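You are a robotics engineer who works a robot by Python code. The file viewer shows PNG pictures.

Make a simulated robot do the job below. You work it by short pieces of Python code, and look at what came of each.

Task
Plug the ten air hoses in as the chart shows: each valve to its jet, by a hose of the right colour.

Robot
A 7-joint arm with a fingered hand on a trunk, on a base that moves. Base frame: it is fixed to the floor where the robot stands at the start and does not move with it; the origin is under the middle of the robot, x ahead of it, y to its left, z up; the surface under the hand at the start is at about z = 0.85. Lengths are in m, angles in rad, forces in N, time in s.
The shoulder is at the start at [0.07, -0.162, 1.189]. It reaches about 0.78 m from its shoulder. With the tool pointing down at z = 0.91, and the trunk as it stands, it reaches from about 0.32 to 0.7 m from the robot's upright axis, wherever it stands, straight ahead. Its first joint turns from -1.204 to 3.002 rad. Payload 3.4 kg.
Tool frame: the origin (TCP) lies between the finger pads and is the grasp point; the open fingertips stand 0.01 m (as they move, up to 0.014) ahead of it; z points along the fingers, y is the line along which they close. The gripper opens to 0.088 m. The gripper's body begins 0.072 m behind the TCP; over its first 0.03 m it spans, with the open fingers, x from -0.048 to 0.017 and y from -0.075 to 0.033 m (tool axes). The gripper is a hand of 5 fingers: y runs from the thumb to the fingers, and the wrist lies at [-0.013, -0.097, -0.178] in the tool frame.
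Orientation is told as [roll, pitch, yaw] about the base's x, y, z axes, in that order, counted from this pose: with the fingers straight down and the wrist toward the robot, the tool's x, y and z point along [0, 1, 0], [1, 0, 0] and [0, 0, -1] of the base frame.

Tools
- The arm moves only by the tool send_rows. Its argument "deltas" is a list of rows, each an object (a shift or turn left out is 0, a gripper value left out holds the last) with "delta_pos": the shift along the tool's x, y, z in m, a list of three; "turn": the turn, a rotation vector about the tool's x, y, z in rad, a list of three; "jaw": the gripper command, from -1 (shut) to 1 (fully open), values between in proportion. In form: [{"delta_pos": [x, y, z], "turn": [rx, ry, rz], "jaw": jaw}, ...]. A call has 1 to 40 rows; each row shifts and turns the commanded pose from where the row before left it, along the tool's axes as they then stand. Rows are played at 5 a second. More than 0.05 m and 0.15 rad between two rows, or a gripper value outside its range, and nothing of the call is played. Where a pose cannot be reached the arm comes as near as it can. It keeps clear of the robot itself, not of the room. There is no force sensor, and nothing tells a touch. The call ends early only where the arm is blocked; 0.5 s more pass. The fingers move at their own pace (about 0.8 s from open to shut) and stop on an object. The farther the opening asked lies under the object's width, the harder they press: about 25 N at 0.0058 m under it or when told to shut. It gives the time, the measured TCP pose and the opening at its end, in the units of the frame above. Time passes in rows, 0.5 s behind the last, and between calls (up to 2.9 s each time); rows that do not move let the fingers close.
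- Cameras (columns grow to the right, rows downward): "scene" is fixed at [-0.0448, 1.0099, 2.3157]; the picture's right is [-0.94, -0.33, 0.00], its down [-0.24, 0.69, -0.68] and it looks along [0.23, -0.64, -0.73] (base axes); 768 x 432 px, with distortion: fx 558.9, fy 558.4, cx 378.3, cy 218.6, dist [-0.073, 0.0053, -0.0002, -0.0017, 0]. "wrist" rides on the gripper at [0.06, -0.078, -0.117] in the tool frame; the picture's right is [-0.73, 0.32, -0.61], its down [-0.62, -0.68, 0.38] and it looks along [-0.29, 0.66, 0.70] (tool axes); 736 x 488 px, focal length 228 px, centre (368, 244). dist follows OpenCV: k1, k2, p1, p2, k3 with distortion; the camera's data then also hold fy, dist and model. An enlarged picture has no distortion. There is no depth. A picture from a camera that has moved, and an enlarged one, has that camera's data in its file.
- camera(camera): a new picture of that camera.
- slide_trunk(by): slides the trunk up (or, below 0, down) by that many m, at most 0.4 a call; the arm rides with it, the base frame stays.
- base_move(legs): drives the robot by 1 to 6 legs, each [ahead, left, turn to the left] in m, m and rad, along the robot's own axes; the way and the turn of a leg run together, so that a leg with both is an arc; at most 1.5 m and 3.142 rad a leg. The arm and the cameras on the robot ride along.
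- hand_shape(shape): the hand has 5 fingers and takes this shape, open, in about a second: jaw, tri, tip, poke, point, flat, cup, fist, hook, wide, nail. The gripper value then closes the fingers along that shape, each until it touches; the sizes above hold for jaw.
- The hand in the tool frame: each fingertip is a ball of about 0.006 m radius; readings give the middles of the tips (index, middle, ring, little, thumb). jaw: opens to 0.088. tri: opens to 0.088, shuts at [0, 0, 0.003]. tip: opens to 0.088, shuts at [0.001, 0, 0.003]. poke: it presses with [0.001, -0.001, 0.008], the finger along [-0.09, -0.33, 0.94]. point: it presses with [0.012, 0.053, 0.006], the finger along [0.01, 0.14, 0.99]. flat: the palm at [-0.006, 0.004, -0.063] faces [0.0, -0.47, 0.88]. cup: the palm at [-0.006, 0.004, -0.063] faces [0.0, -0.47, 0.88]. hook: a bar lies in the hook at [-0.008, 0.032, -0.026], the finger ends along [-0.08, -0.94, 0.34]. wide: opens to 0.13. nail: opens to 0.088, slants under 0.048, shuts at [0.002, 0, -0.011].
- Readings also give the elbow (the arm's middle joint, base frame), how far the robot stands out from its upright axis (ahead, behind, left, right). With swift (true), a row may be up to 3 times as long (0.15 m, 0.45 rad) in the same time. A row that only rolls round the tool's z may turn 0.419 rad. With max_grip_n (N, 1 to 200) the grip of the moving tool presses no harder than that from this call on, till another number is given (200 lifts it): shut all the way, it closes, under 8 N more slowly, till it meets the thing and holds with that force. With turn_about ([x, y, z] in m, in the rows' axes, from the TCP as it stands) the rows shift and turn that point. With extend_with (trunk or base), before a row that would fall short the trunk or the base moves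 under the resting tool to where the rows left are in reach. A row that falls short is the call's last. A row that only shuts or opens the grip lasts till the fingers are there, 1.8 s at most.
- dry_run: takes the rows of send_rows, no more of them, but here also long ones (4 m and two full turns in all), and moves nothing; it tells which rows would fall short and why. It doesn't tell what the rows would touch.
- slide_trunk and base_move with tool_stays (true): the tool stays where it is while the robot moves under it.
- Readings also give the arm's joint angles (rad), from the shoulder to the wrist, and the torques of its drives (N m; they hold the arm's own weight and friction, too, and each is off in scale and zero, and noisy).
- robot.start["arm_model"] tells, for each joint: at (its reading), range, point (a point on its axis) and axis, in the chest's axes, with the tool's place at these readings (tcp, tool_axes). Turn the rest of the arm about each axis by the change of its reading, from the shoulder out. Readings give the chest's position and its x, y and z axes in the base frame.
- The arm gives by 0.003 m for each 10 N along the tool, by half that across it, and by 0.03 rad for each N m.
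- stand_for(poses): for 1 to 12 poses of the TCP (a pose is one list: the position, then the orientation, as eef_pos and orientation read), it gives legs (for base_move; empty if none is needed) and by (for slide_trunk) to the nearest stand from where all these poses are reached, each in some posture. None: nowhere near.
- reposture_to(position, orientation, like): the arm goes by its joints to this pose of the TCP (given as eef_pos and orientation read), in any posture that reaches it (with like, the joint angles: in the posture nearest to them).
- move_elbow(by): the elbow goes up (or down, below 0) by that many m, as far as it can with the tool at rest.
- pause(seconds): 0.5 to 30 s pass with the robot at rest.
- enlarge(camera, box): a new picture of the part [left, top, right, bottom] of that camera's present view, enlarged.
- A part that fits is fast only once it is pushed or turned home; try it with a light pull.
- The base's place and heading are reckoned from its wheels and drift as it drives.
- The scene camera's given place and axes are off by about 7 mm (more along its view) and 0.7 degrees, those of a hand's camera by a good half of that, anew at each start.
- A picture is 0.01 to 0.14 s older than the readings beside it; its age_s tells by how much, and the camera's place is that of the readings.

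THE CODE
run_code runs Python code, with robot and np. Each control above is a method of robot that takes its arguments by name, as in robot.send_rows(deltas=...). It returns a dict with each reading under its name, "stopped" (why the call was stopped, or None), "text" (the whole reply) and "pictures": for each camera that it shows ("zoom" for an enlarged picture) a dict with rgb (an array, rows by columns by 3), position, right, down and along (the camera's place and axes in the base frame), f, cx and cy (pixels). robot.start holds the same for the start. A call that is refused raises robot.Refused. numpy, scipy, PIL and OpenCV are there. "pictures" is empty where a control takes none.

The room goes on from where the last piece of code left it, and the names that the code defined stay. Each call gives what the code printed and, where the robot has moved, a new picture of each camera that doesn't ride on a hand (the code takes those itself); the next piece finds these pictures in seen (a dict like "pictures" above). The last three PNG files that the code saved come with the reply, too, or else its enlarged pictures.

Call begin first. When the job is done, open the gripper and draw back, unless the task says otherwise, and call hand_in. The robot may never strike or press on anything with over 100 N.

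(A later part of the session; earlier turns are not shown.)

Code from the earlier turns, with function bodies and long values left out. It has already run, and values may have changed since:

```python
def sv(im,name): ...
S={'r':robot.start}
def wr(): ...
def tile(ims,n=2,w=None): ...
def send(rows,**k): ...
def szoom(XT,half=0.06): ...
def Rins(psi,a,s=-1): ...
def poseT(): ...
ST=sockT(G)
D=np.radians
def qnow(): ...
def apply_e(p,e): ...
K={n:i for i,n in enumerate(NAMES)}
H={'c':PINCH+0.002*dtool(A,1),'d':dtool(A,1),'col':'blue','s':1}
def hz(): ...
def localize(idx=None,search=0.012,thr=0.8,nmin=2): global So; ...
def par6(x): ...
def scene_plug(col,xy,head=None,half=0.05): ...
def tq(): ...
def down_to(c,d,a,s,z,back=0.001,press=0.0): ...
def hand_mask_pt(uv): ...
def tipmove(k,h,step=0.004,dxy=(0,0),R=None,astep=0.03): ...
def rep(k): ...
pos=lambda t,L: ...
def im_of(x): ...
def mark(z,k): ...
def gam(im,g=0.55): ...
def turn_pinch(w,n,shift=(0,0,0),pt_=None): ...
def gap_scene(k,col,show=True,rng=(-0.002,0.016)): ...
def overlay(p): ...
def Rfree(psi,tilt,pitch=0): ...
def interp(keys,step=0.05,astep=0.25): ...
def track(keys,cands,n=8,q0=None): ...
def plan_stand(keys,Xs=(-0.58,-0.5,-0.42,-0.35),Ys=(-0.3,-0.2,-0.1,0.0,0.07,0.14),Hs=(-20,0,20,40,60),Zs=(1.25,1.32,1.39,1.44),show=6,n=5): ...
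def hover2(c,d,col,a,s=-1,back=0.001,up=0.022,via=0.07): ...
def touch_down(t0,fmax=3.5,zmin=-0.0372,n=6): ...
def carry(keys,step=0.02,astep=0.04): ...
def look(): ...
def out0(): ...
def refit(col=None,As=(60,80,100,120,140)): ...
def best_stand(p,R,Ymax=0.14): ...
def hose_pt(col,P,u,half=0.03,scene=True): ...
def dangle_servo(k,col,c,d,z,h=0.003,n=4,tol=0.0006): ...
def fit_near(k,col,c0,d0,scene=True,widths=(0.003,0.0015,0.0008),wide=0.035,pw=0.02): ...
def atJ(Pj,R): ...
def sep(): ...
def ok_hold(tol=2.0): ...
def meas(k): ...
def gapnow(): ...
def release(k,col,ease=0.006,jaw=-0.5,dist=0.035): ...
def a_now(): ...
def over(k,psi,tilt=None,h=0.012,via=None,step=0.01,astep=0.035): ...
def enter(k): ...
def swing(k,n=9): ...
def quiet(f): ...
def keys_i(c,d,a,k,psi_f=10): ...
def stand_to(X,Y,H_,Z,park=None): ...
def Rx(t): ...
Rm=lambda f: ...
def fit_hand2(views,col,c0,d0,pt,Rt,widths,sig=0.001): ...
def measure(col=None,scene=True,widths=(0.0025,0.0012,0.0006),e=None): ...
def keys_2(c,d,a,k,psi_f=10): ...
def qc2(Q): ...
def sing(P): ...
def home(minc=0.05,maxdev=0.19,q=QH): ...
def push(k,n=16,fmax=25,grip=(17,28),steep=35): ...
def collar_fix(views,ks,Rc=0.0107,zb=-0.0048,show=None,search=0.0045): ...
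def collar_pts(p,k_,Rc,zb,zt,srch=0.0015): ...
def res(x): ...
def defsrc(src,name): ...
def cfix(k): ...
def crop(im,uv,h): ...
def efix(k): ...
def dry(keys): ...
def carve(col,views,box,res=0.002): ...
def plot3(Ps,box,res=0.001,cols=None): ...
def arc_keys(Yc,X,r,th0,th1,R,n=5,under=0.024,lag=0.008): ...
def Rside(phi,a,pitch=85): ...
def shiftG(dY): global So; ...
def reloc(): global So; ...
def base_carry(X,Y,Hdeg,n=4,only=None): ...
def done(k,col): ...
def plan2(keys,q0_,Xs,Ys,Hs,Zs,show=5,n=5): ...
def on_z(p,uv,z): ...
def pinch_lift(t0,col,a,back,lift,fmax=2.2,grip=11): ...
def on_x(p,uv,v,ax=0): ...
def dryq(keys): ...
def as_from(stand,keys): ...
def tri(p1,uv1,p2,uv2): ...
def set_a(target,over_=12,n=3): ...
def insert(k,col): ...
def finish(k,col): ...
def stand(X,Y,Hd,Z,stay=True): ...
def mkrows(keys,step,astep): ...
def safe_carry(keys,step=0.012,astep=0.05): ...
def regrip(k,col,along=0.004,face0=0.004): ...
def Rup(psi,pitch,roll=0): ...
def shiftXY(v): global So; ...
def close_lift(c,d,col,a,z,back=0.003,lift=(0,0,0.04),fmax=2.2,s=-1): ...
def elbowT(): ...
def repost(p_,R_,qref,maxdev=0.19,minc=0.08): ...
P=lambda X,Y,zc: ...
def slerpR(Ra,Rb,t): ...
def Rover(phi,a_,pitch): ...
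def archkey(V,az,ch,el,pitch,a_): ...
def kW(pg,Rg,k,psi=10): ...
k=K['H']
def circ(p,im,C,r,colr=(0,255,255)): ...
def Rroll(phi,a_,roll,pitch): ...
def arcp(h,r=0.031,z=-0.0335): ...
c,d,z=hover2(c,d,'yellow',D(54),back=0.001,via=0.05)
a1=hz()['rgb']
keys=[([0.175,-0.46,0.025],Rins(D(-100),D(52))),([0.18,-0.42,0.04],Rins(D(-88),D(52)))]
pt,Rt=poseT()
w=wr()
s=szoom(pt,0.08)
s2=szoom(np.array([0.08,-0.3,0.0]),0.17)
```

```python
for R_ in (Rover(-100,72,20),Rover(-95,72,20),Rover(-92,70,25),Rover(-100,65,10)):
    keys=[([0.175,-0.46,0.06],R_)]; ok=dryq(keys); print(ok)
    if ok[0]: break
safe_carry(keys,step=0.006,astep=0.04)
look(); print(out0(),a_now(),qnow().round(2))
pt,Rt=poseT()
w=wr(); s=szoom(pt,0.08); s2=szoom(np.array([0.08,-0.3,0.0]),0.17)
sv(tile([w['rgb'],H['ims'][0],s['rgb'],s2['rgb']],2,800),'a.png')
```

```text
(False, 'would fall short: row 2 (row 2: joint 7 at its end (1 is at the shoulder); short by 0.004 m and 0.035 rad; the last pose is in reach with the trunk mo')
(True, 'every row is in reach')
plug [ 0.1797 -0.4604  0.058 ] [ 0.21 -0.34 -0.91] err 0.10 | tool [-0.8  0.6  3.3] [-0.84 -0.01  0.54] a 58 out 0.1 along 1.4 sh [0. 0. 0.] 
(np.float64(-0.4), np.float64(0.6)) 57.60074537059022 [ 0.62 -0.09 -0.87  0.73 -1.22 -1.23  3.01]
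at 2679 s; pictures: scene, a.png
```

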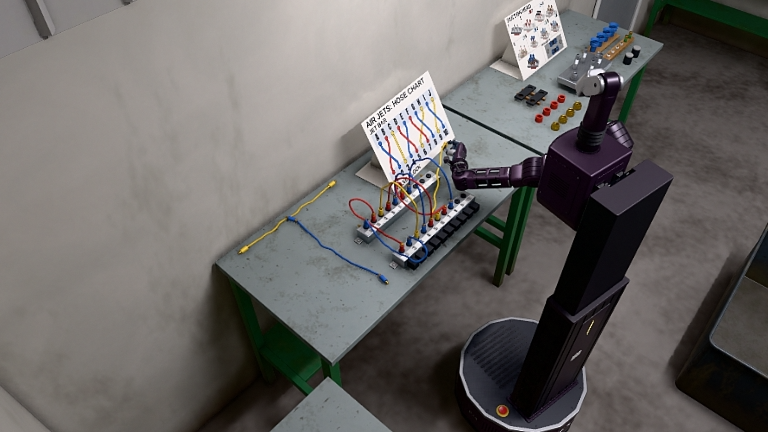

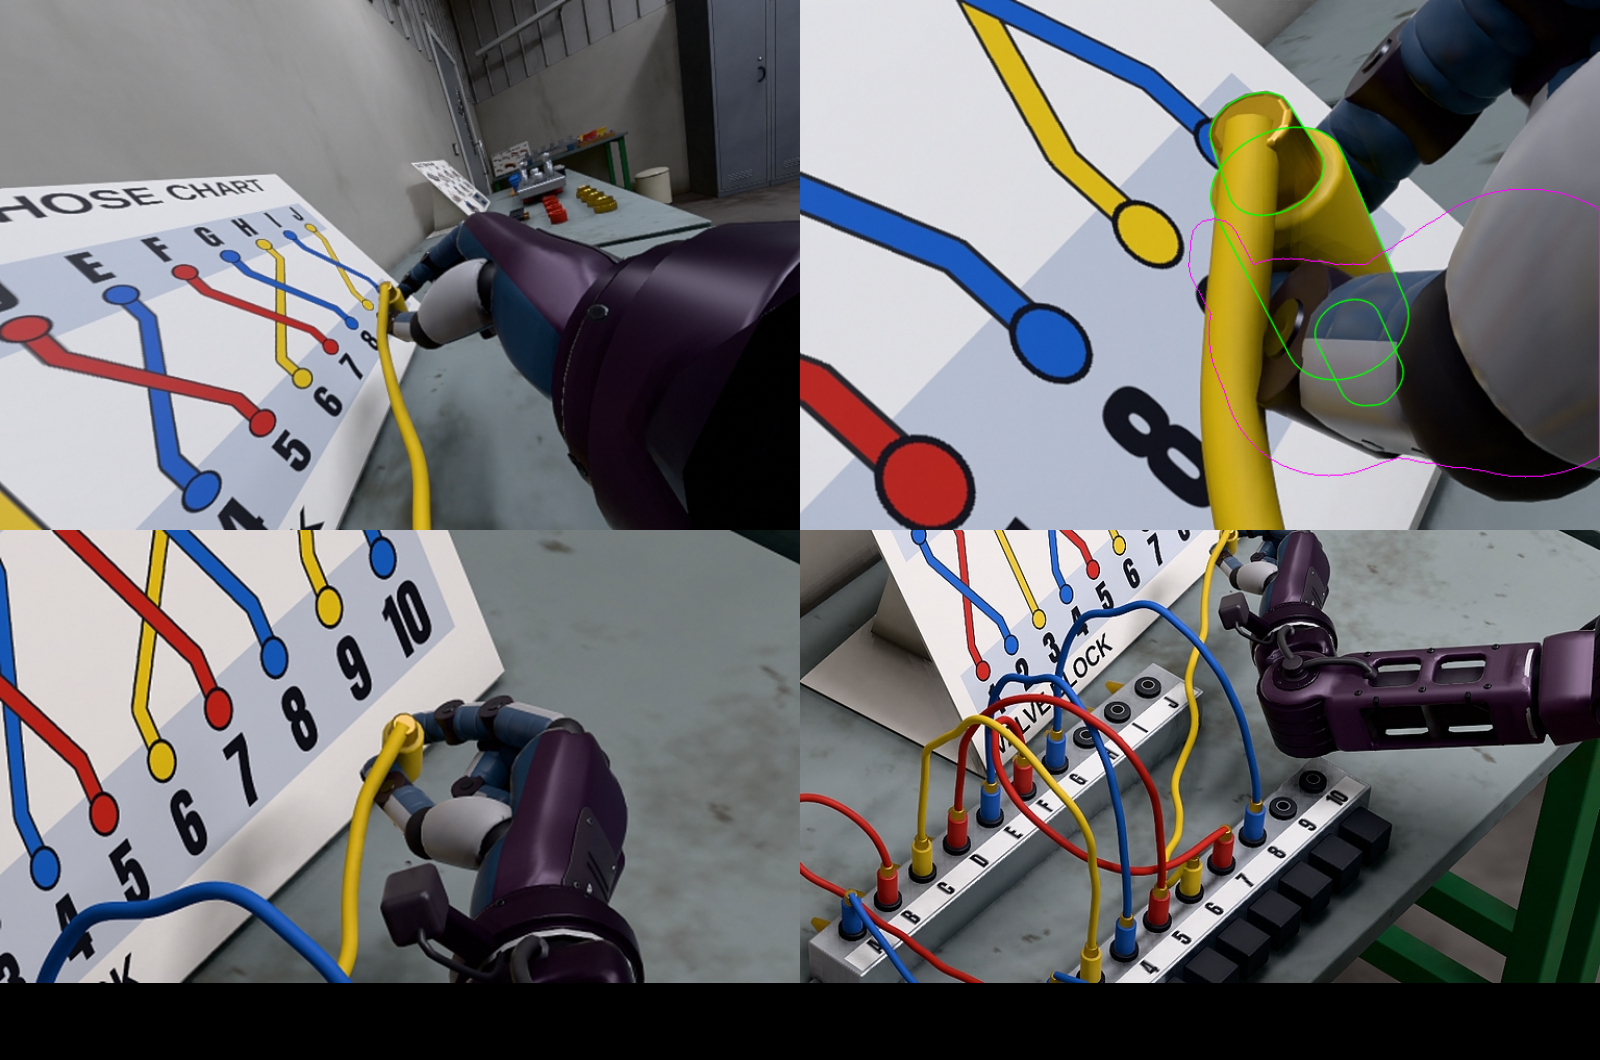

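```python
keys=[([0.2,-0.42,0.055],Rover(-82,68,20)),([0.2,-0.355,0.05],Rover(-60,64,14))]
safe_carry(keys,step=0.006,astep=0.04)
look(); print(out0(),a_now(),qnow().round(2))
pt,Rt=poseT()
w=wr(); s=szoom(pt,0.08); s2=szoom(np.array([0.08,-0.3,0.0]),0.17)
sv(tile([w['rgb'],H['ims'][0],s['rgb'],s2['rgb']],2,800),'a.png')
```

```text
plug [ 0.201  -0.3562  0.0498] [ 0.21 -0.15 -0.96] err 0.10 | tool [-0.6  0.3  3. ] [-0.85 -0.    0.53] a 58 out -0.1 along 1.0 sh [0. 0. 0.] 
(np.float64(-0.4), np.float64(0.6)) 57.98960189495056 [ 0.63  0.06 -1.06  1.   -0.94 -0.8   2.8 ]
at 2683 s; pictures: scene, a.png
```

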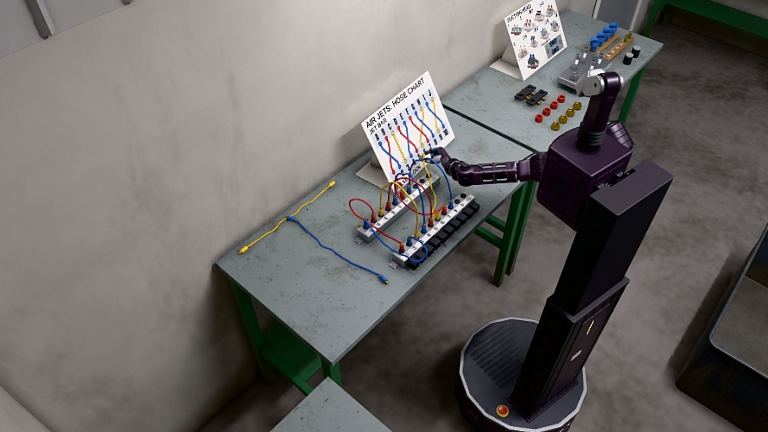

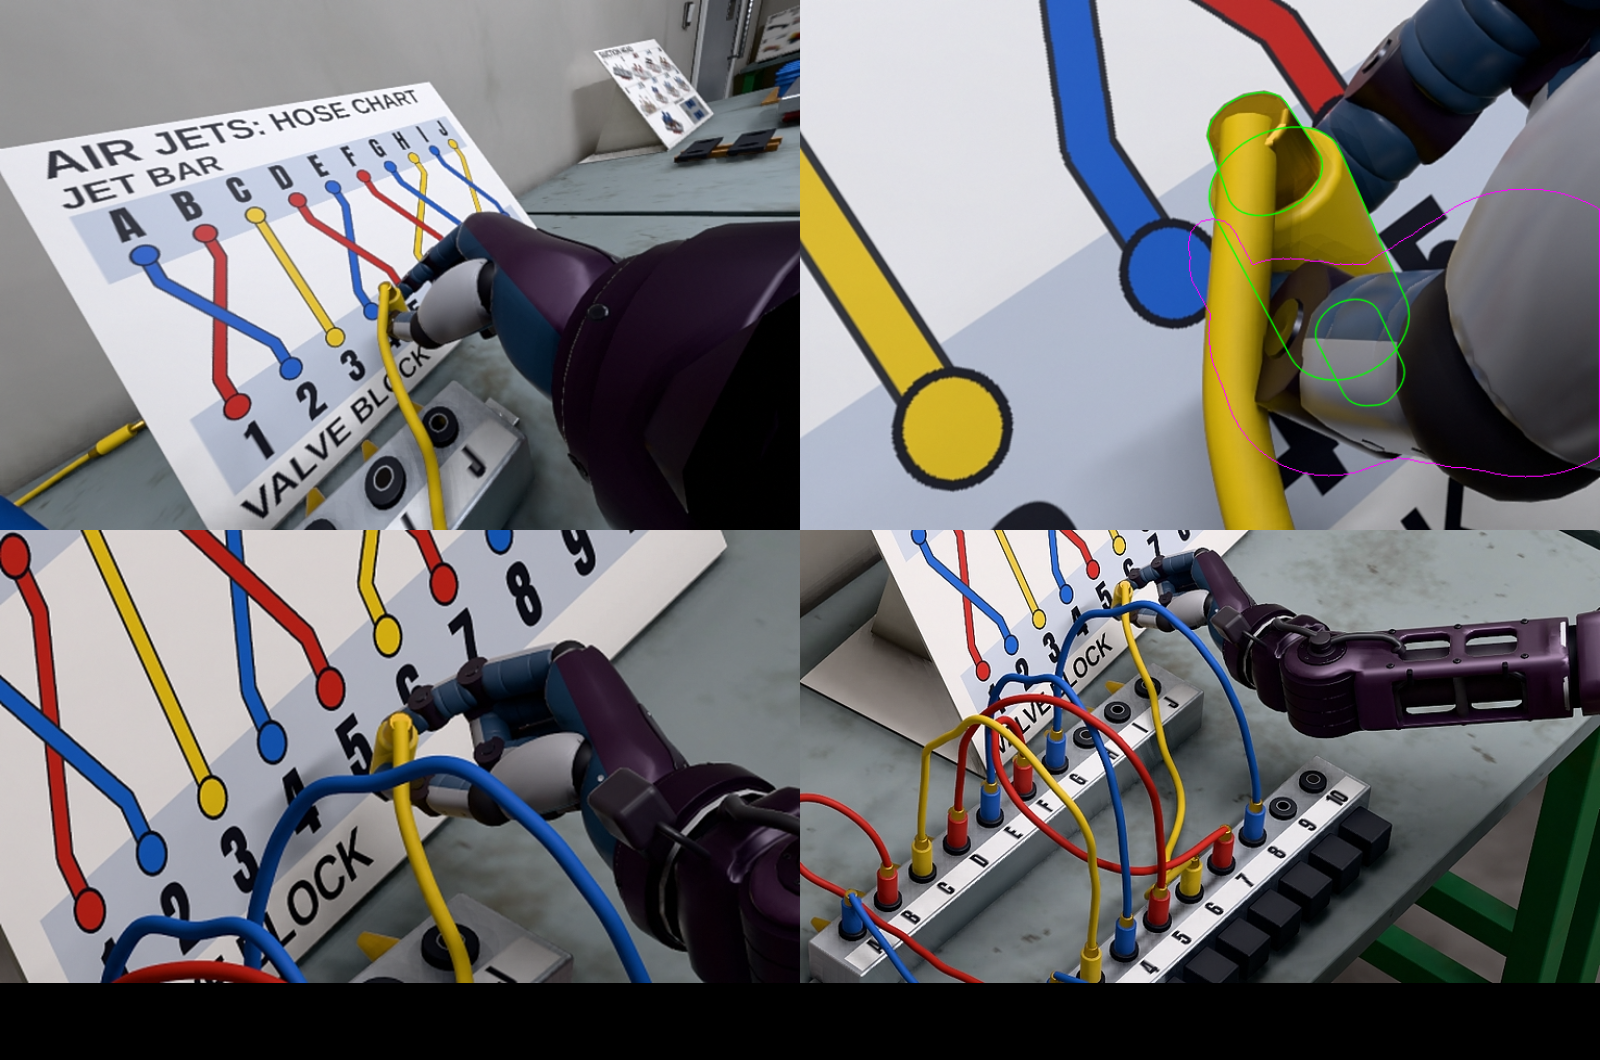

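```python
keys=[([0.19,-0.295,0.05],Rover(-45,60,9)),([0.166,-0.268,0.045],Rover(-36,56,2))]
safe_carry(keys,step=0.005,astep=0.04)
look(); print(out0(),a_now(),qnow().round(2))
pt,Rt=poseT()
w=wr(); s=szoom(pt,0.07); s2=szoom(np.array([0.08,-0.3,0.0]),0.17)
sv(tile([w['rgb'],H['ims'][0],s['rgb'],s2['rgb']],2,800),'a.png')
```

```text
plug [ 0.1669 -0.2642  0.0434] [ 0.02 -0.13 -0.99] err 0.14 | tool [ 0.3 -0.1  2.2] [-0.88  0.06  0.48] a 61 out -0.3 along -0.1 sh [0. 0. 0.] 
(np.float64(-0.2), np.float64(0.0)) 61.311164778671106 [ 0.74  0.15 -1.26  1.21 -0.28 -0.62  2.38]
at 2688 s; pictures: scene, a.png
```

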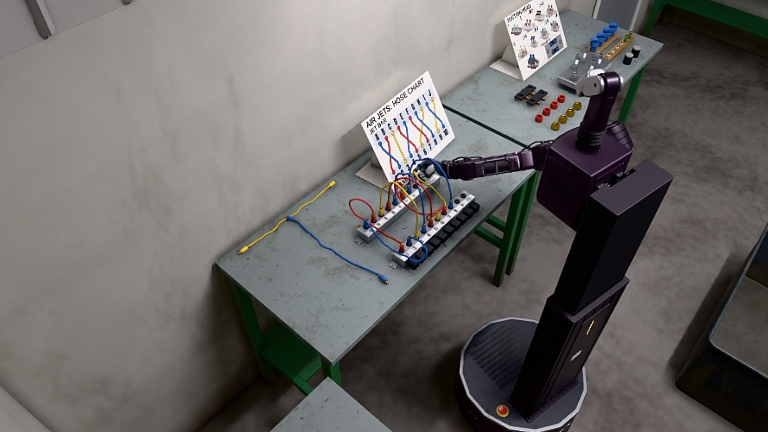

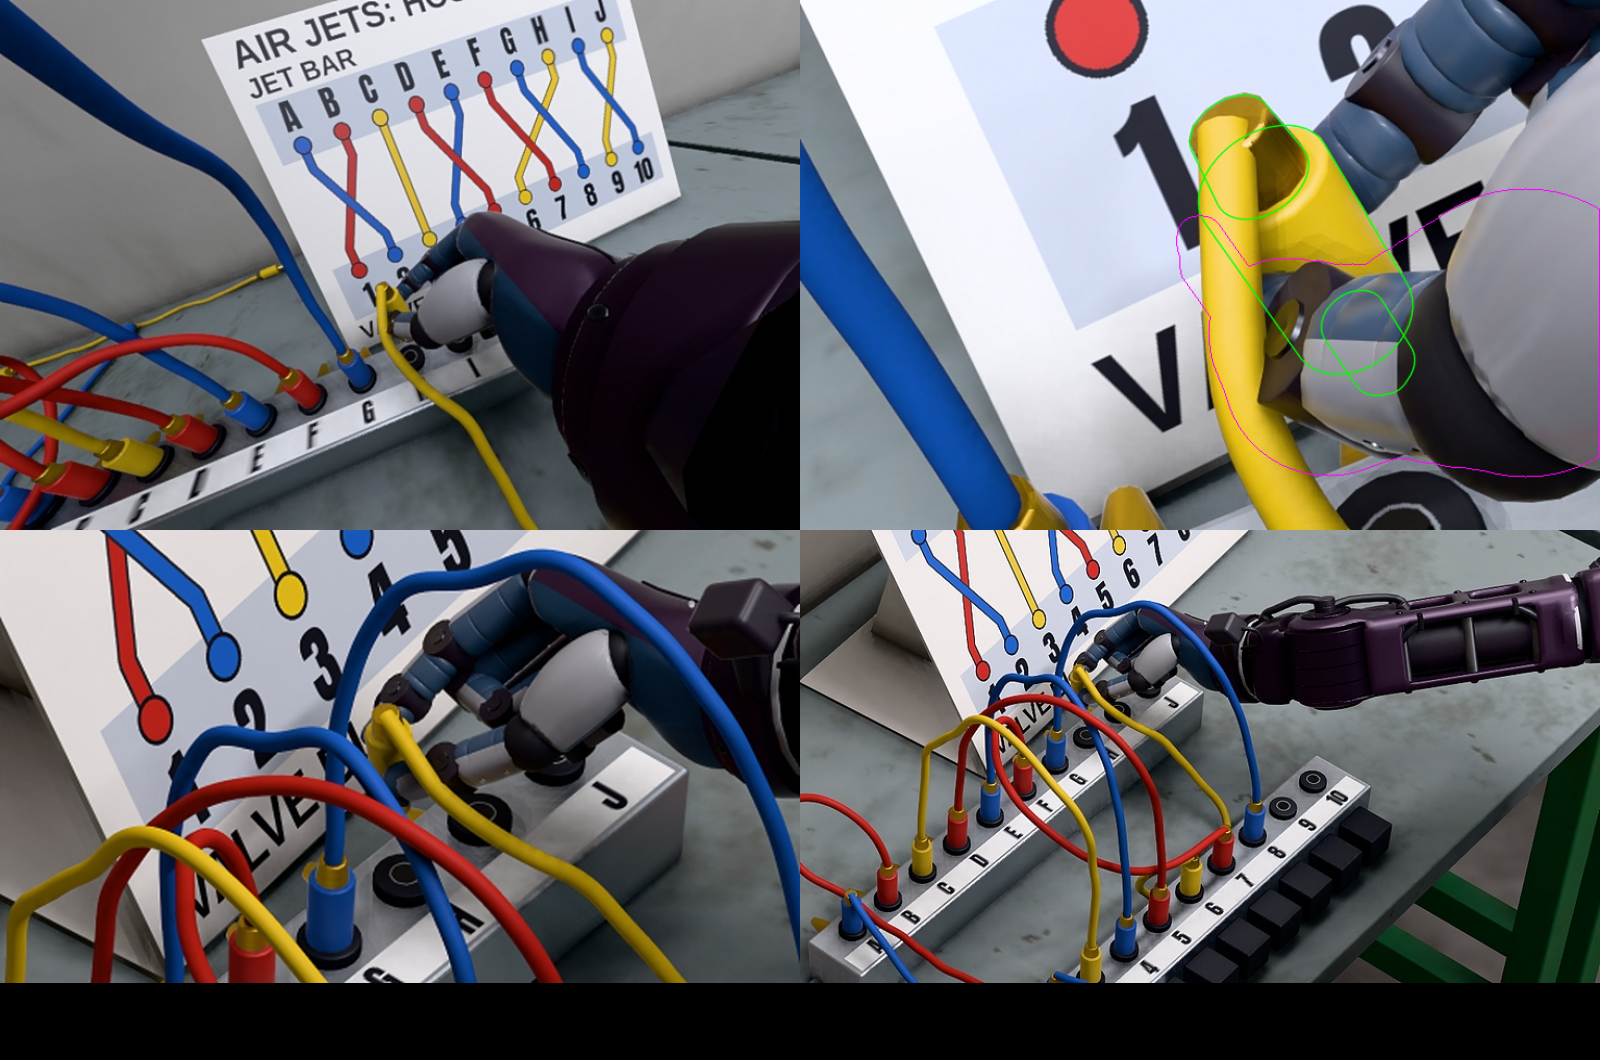

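```python
send([{'jaw':-1}],max_grip_n=17)
p=localize(search=0.012)
S['m2']=True; S['noscene']=False
meas(k); print(out0(),a_now())
tipmove(k,0.008,R=Rins(D(-32),D(55)),step=0.003)
tp=meas(k); print(out0(),a_now())
sv(tile(H['ims']+[wr()['rgb']],2,800),'a.png')
```

```text
too few 0
two views [ 0.1688 -0.2676  0.0405] [-0.09 -0.26 -0.96] err 0.22 tool [-1.6  1.5  4.1] [-0.95  0.05  0.32]
   tip ball [ 7.9 -9.  19.8] tilt 15.9 gap 27.9 tips [[-0.6, 11.6, 4.0], [-1.5, -10.5, 2.0]]
(np.float64(-0.8), np.float64(0.6)) 71.34652660204365
two views [ 0.1616 -0.2581  0.0287] [-0.1  -0.31 -0.94] err 0.27 tool [-1.7  2.   4.6] [-0.96  0.08  0.28]
   tip ball [ 0.5 -0.7  8.4] tilt 19.3 gap 16.4 tips [[-0.6, 11.6, 4.0], [-1.5, -10.5, 2.0]]
(np.float64(-0.9), np.float64(0.3)) 73.74733042944156
at 2694 s; pictures: scene, a.png
```

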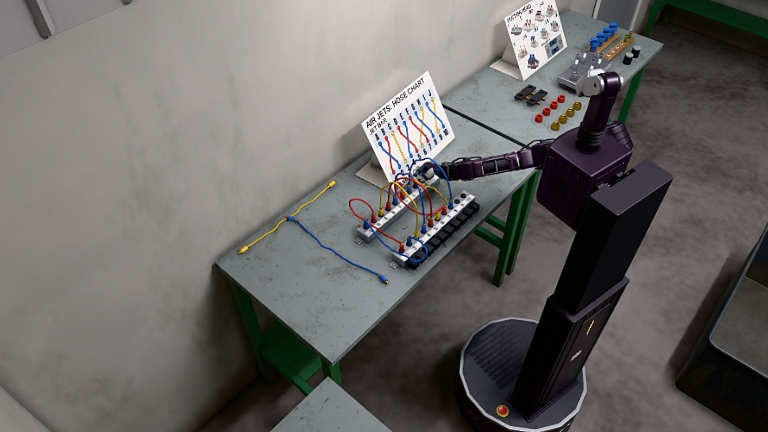

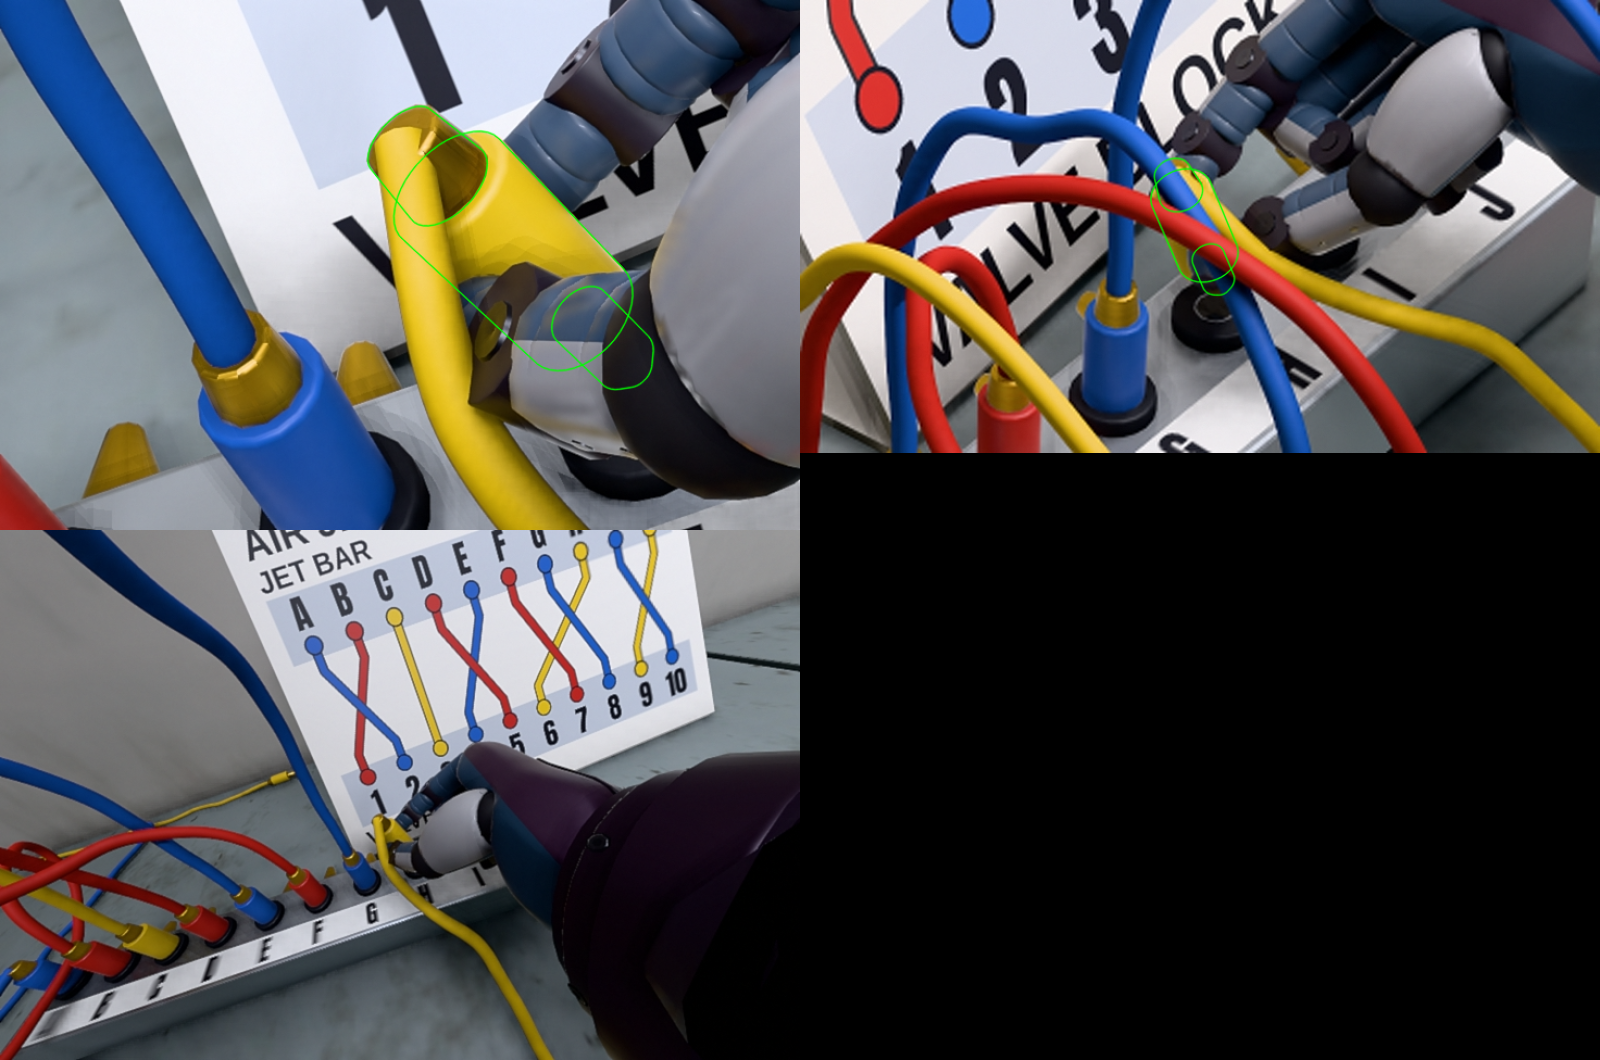

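```python
tipmove(k,0.010,R=Rins(D(-10),D(56)),step=0.003)
tp=meas(k); print(out0(),a_now(),qnow().round(2))
sv(tile(H['ims']+[wr()['rgb']],2,800),'a.png')
```

```text
two views [ 0.1579 -0.259   0.0308] [ 0.03 -0.31 -0.95] err 0.20 tool [-1.6  1.9  4.5] [-0.95  0.08  0.29]
   tip ball [-0.4 -1.5 10.4] tilt 18.1 gap 18.4 tips [[-0.6, 11.6, 4.0], [-1.5, -10.5, 2.0]]
(np.float64(-0.8), np.float64(0.4)) 73.1557774269282 [ 1.    0.2  -1.64  1.    0.15 -0.05  2.22]
at 2697 s; pictures: scene, a.png
```

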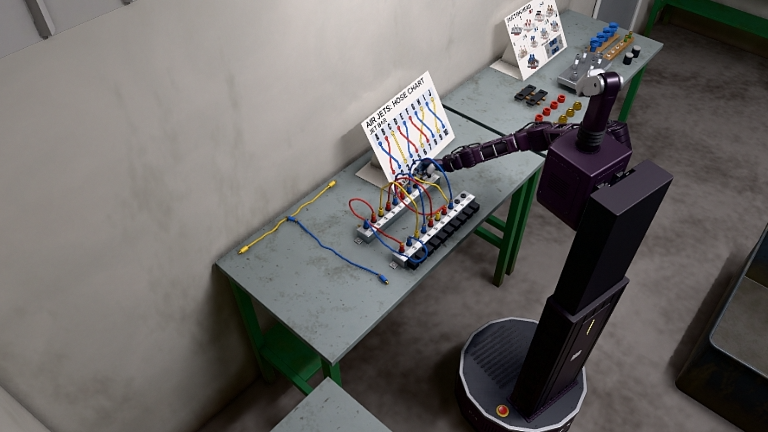

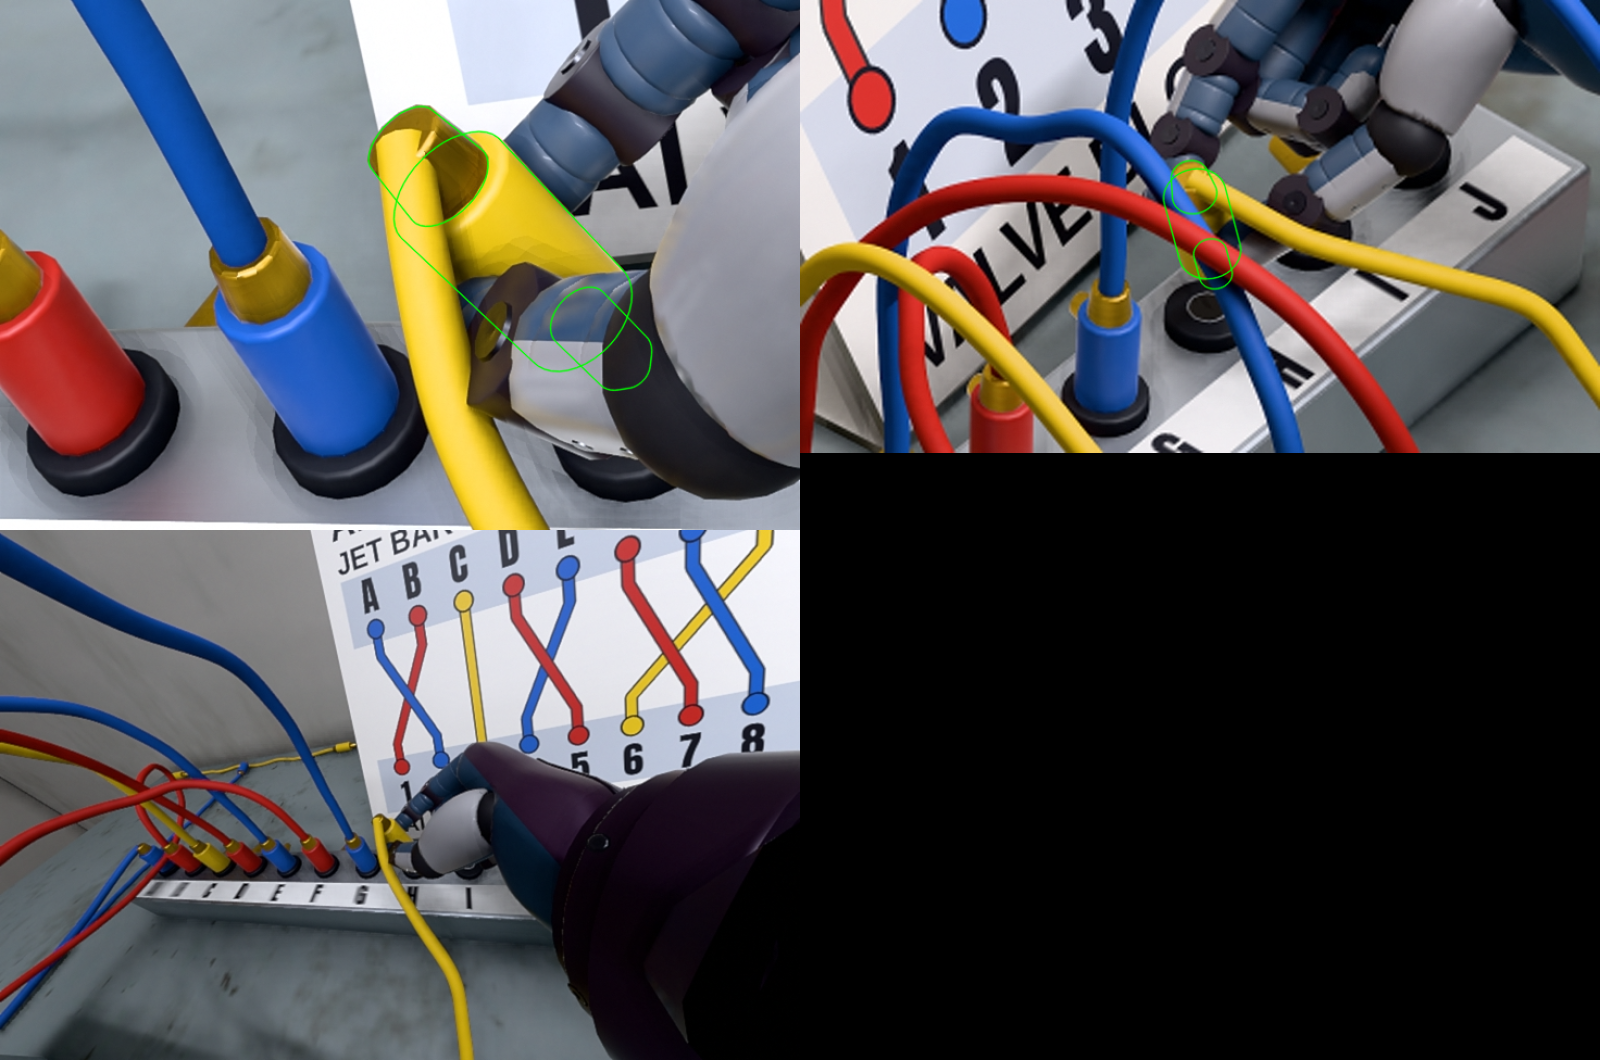

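```python
S['h0']=0.006
tp=enter(k); print(out0(),a_now())
e=efix(k); z=apply_e(hz(),e) if e is not None else hz(); im=z['rgb'].copy()
for kk_ in (K['F'],K['G'],K['H']): circ(z,im,ST[kk_],0.0105)
sv(tile(H['ims']+[im],2,800),'a.png')
```

```text
two views [ 0.1583 -0.2568  0.0269] [ 0.03 -0.32 -0.95] err 0.23 tool [-1.5  1.9  4.5] [-0.96  0.09  0.28]
   tip ball [0.  0.5 6.6] tilt 18.6 gap 14.6 tips [[-0.6, 11.6, 4.0], [-1.5, -10.5, 2.0]]
two views [ 0.1586 -0.2571  0.0222] [ 0.04 -0.32 -0.95] err 0.28 tool [-1.4  2.   4.4] [-0.96  0.1   0.28]
   tip ball [0.6 0.1 1.9] tilt 19.0 gap 9.9 tips [[-0.6, 11.6, 4.0], [-1.5, -10.5, 2.0]]
fz 1.1
two views [ 0.1585 -0.2563  0.0218] [ 0.07 -0.32 -0.94] err 0.30 tool [-0.6  2.1  4.1] [-0.95  0.13  0.28]
   tip ball [1.1 1.  1.5] tilt 19.3 gap 9.5 tips [[-0.6, 11.6, 4.0], [-1.5, -10.5, 2.0]]
fz 5.3
(np.float64(-1.1), np.float64(-0.9)) 73.81687302759477
at 2700 s; pictures: scene, a.png
```

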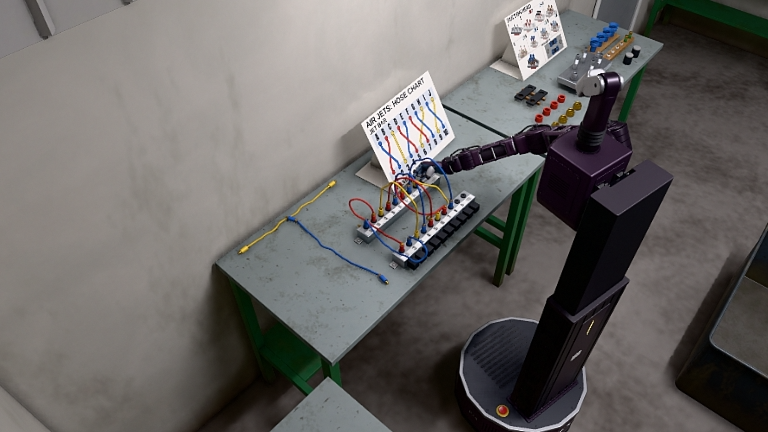

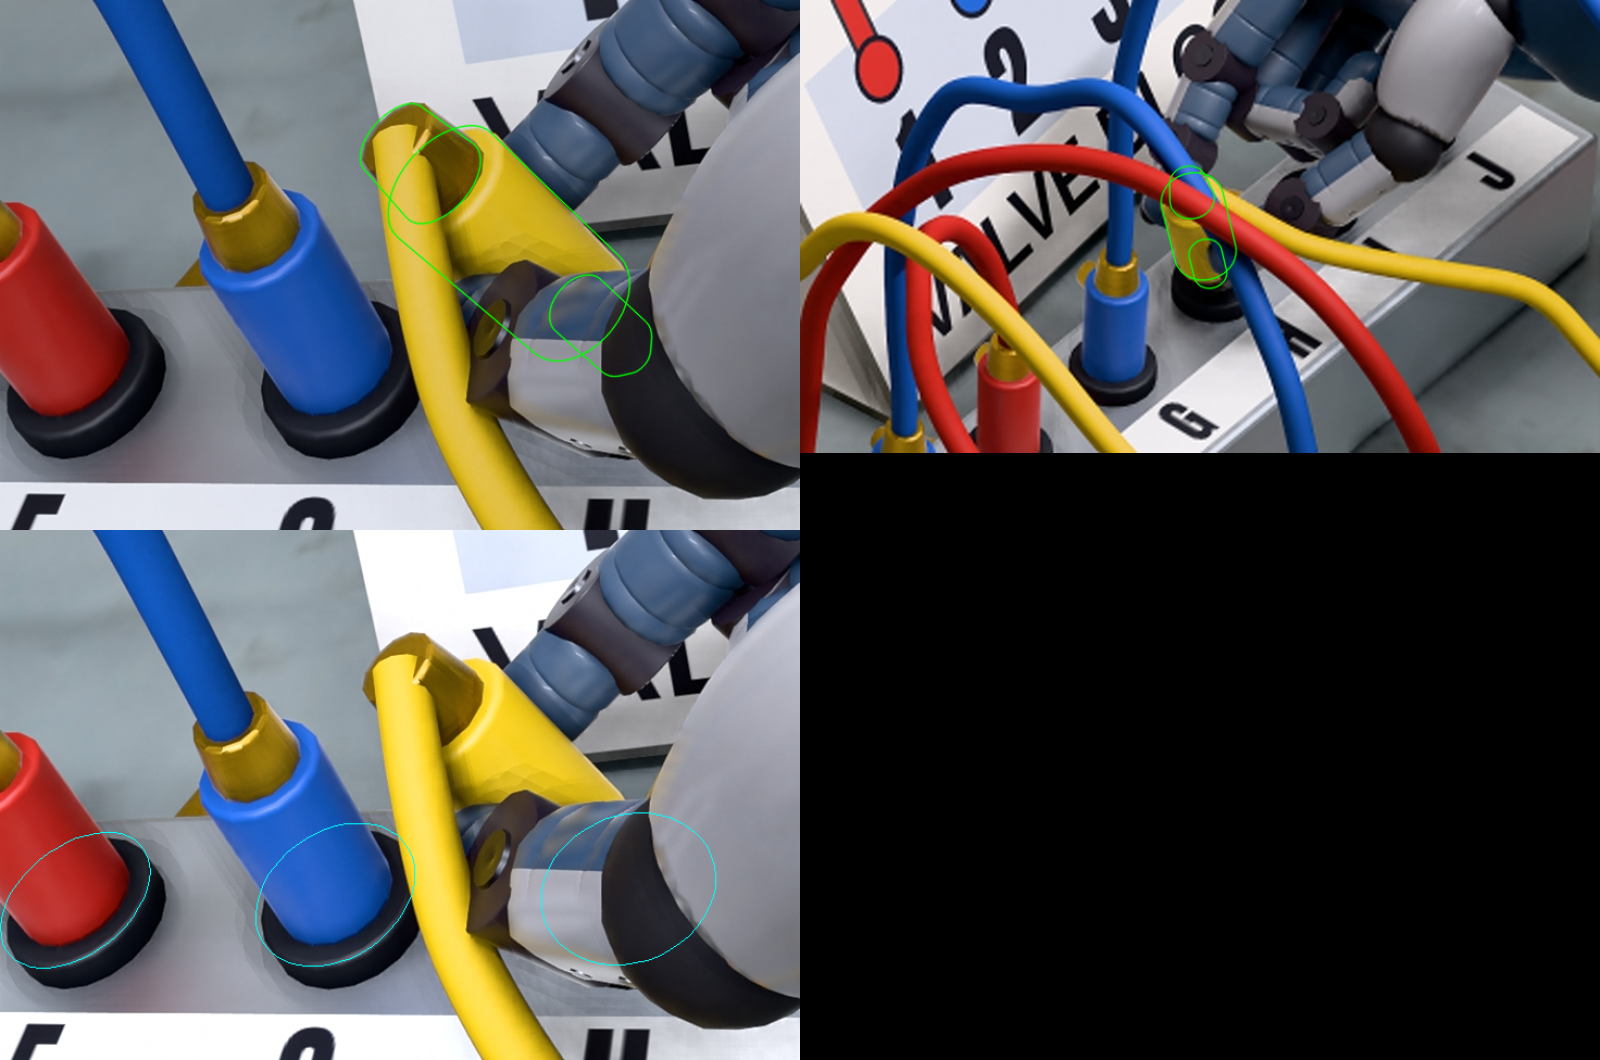

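```python
try:
    swing(k,n=5)
except RuntimeError as e: print(e)
print(out0(),a_now(),gapnow())
s=szoom(ST[k]+[0,0,0.012],0.022)
sv(tile(H['ims']+[s['rgb']],2,800),'a.png')
```

```text
two views [ 0.1582 -0.2577  0.022 ] [ 0.07 -0.26 -0.96] err 0.29 tool [-0.2  2.2  4.2] [-0.94  0.11  0.34]
   tip ball [0.7 0.8 1.3] tilt 15.8 gap 9.5 tips [[1.5, 11.8, 3.8], [-1.5, -10.5, 2.0]]
fz 4.7
two views [ 0.1582 -0.2603  0.0222] [ 0.06 -0.17 -0.98] err 0.28 tool [-0.   2.   4.2] [-0.9   0.09  0.42]
   tip ball [0.6 0.3 1. ] tilt 10.3 gap 9.4 tips [[1.5, 11.8, 3.8], [-0.4, -10.3, 1.8]]
fz 4.2
two views [ 0.1583 -0.2622  0.0221] [ 0.04 -0.09 -0.99] err 0.29 tool [0.3 1.7 3.9] [-0.87  0.06  0.49]
   tip ball [ 0.3 -0.1  0.7] tilt 6.0 gap 9.2 tips [[1.5, 11.8, 3.8], [-0.4, -10.3, 1.8]]
fz 4.5
two views [ 0.1587 -0.2634  0.0222] [ 0.03 -0.06 -1.  ] err 0.28 tool [0.4 1.7 4. ] [-0.86  0.04  0.52]
   tip ball [ 0.5 -0.4  0.7] tilt 3.8 gap 9.2 tips [[1.8, 11.0, 4.3], [0.2, -9.6, 3.5]]
fz 3.7
(np.float64(-0.2), np.float64(-1.6)) 58.86132036405612 0.009205647911367031
at 2702 s; pictures: scene, a.png
```

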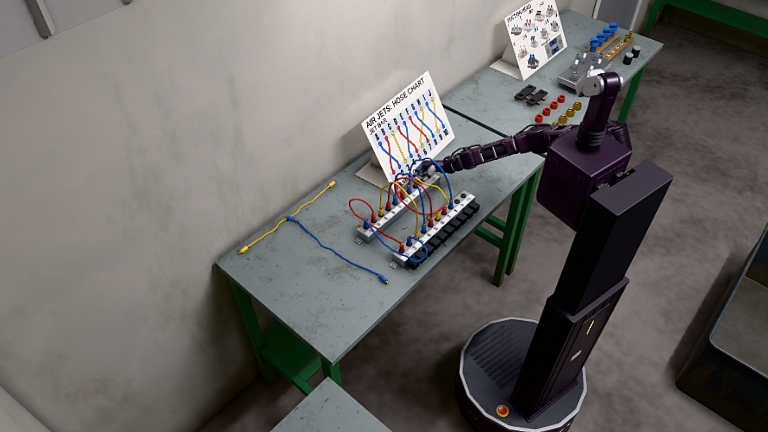

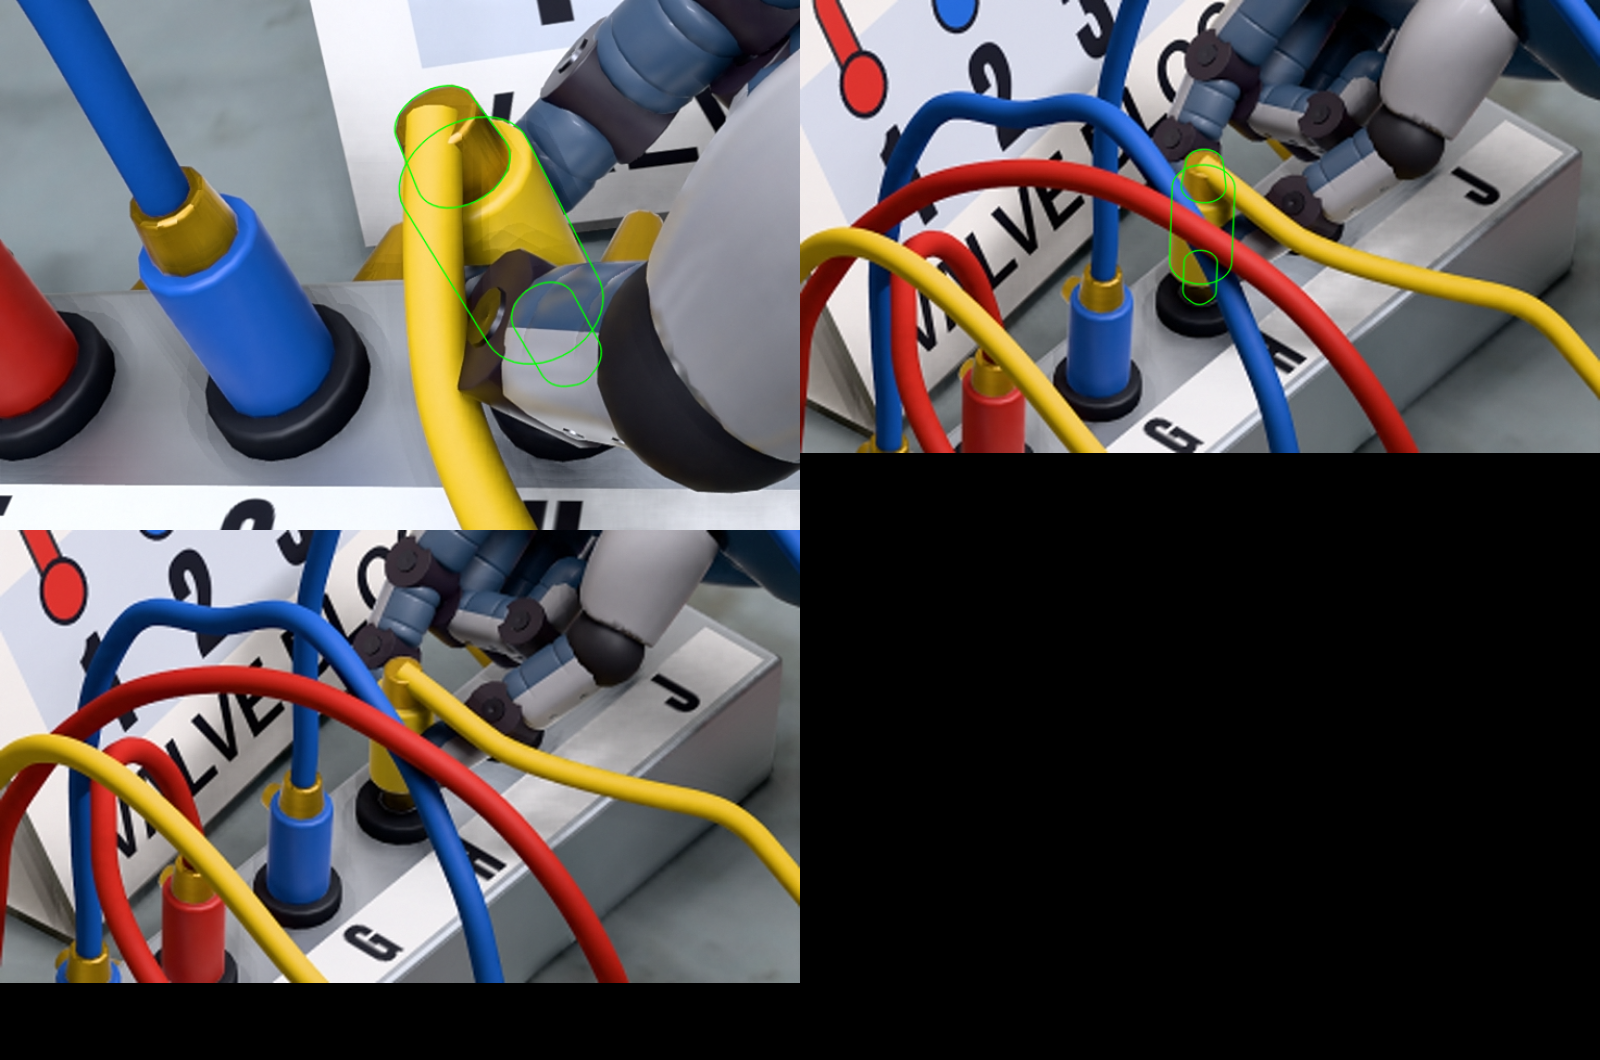

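```python
ok=push(k,steep=40); print(ok,qnow().round(2))
s=szoom(ST[k]+[0,0,0.012],0.022)
sv(tile(H['ims']+[s['rgb']],2,800),'a.png')
```

```text
gap 8.7 top [ 1.2 -0.1] [ 0.005 -0.05 ] out 1.5 along 0.2 fz 4.2 tcp z 0.0221 hand 56 err 0.30
   gap 8.2 top [ 1.3 -1.2] [ 0.038 -0.061] out 1.4 along -0.2 fz 6.7 tcp z 0.0218 hand 50 err 0.30
   gap 6.9 top [ 1.8 -0.9] [ 0.046 -0.077] out 1.8 along -0.5 fz 6.0 tcp z 0.0208 hand 44 err 0.33
   gap 6.8 top [ 1.3 -1.4] [ 0.066 -0.073] out 1.8 along -1.0 fz 8.2 tcp z 0.0188 hand 40 err 0.30
   gap 6.2 top [ 2.6 -1.7] [ 0.049 -0.092] out 2.0 along -1.6 fz 10.5 tcp z 0.0194 hand 40 err 0.34
   gap 5.8 top [ 2.5 -2.2] [ 0.065 -0.089] out 2.1 along -1.8 fz 13.4 tcp z 0.0187 hand 40 err 0.36
   gap 5.6 top [ 1.9 -2.3] [ 0.063 -0.076] out 2.1 along -1.9 fz 15.0 tcp z 0.0174 hand 40 err 0.31
   gap 5.1 top [ 1.9 -1.8] [ 0.073 -0.087] out 2.2 along -2.1 fz 16.5 tcp z 0.0164 hand 40 err 0.35
   gap 4.7 top [ 1.8 -1.9] [ 0.08  -0.085] out 2.3 along -2.3 fz 18.5 tcp z 0.0164 hand 40 err 0.36
   gap 4.8 top [ 1.8 -1.9] [ 0.082 -0.086] out 2.3 along -2.4 fz 18.6 tcp z 0.0163 hand 40 err 0.36
   gap 4.5 top [ 1.8 -1.8] [ 0.087 -0.093] out 3.4 along -3.8 fz 17.2 tcp z 0.0143 hand 40 err 0.33
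regrip
H gap 4.9 mm tilt [ 9.4 -2.2] xy [ 1.4 -0.5] fit 0.45
H gap 6.4 mm tilt [ 5.1 -2.1] xy [ 2.9 -0.3] fit 0.50
H gap 6.9 mm tilt [ 4.5 -1.4] xy [ 2.3 -0.1] fit 0.49
[[1.7, 7.9, 2.9], [-6.8, -3.2, -44.1], [-1.3, -12.5, 2.6]]
two views [ 0.161  -0.2643  0.0178] [ 0.07 -0.15 -0.99] err 0.33 tool [-1.4 -0.1  5.8] [-0.73  0.1   0.67]
   tip ball [ 3.6 -3.3 -3.4] tilt 9.6 gap 5.0 tips [[1.7, 7.9, 2.9], [-1.3, -12.5, 2.6]]
   gap 5.2 top [1.6 0.5] [ 0.072 -0.141] out 2.3 along 3.2 fz 5.0 tcp z 0.0219 hand 40 err 0.32
   gap 5.2 top [1.7 0.2] [ 0.074 -0.135] out 2.6 along 2.6 fz 8.7 tcp z 0.0225 hand 40 err 0.31
   gap 5.1 top [ 1.5 -0.1] [ 0.075 -0.128] out 2.7 along 2.3 fz 12.2 tcp z 0.0209 hand 40 err 0.33
   gap 4.9 top [ 1.4 -1.6] [ 0.097 -0.101] out 2.7 along 2.1 fz 14.3 tcp z 0.0208 hand 40 err 0.35
   gap 4.9 top [ 1.3 -1.6] [ 0.099 -0.098] out 2.7 along 2.0 fz 15.5 tcp z 0.0207 hand 40 err 0.35
   gap 2.1 top [ 1.5 -1.5] [ 0.083 -0.096] out 2.9 along 1.7 fz 17.7 tcp z 0.0196 hand 40 err 0.36
   gap 1.9 top [ 1.  -1.1] [ 0.083 -0.074] out 3.1 along 1.9 fz 14.8 tcp z 0.0180 hand 40 err 0.37
True [ 1.21  0.11 -2.03  1.    0.28 -0.21  2.32]
at 2720 s; pictures: scene, a.png
```

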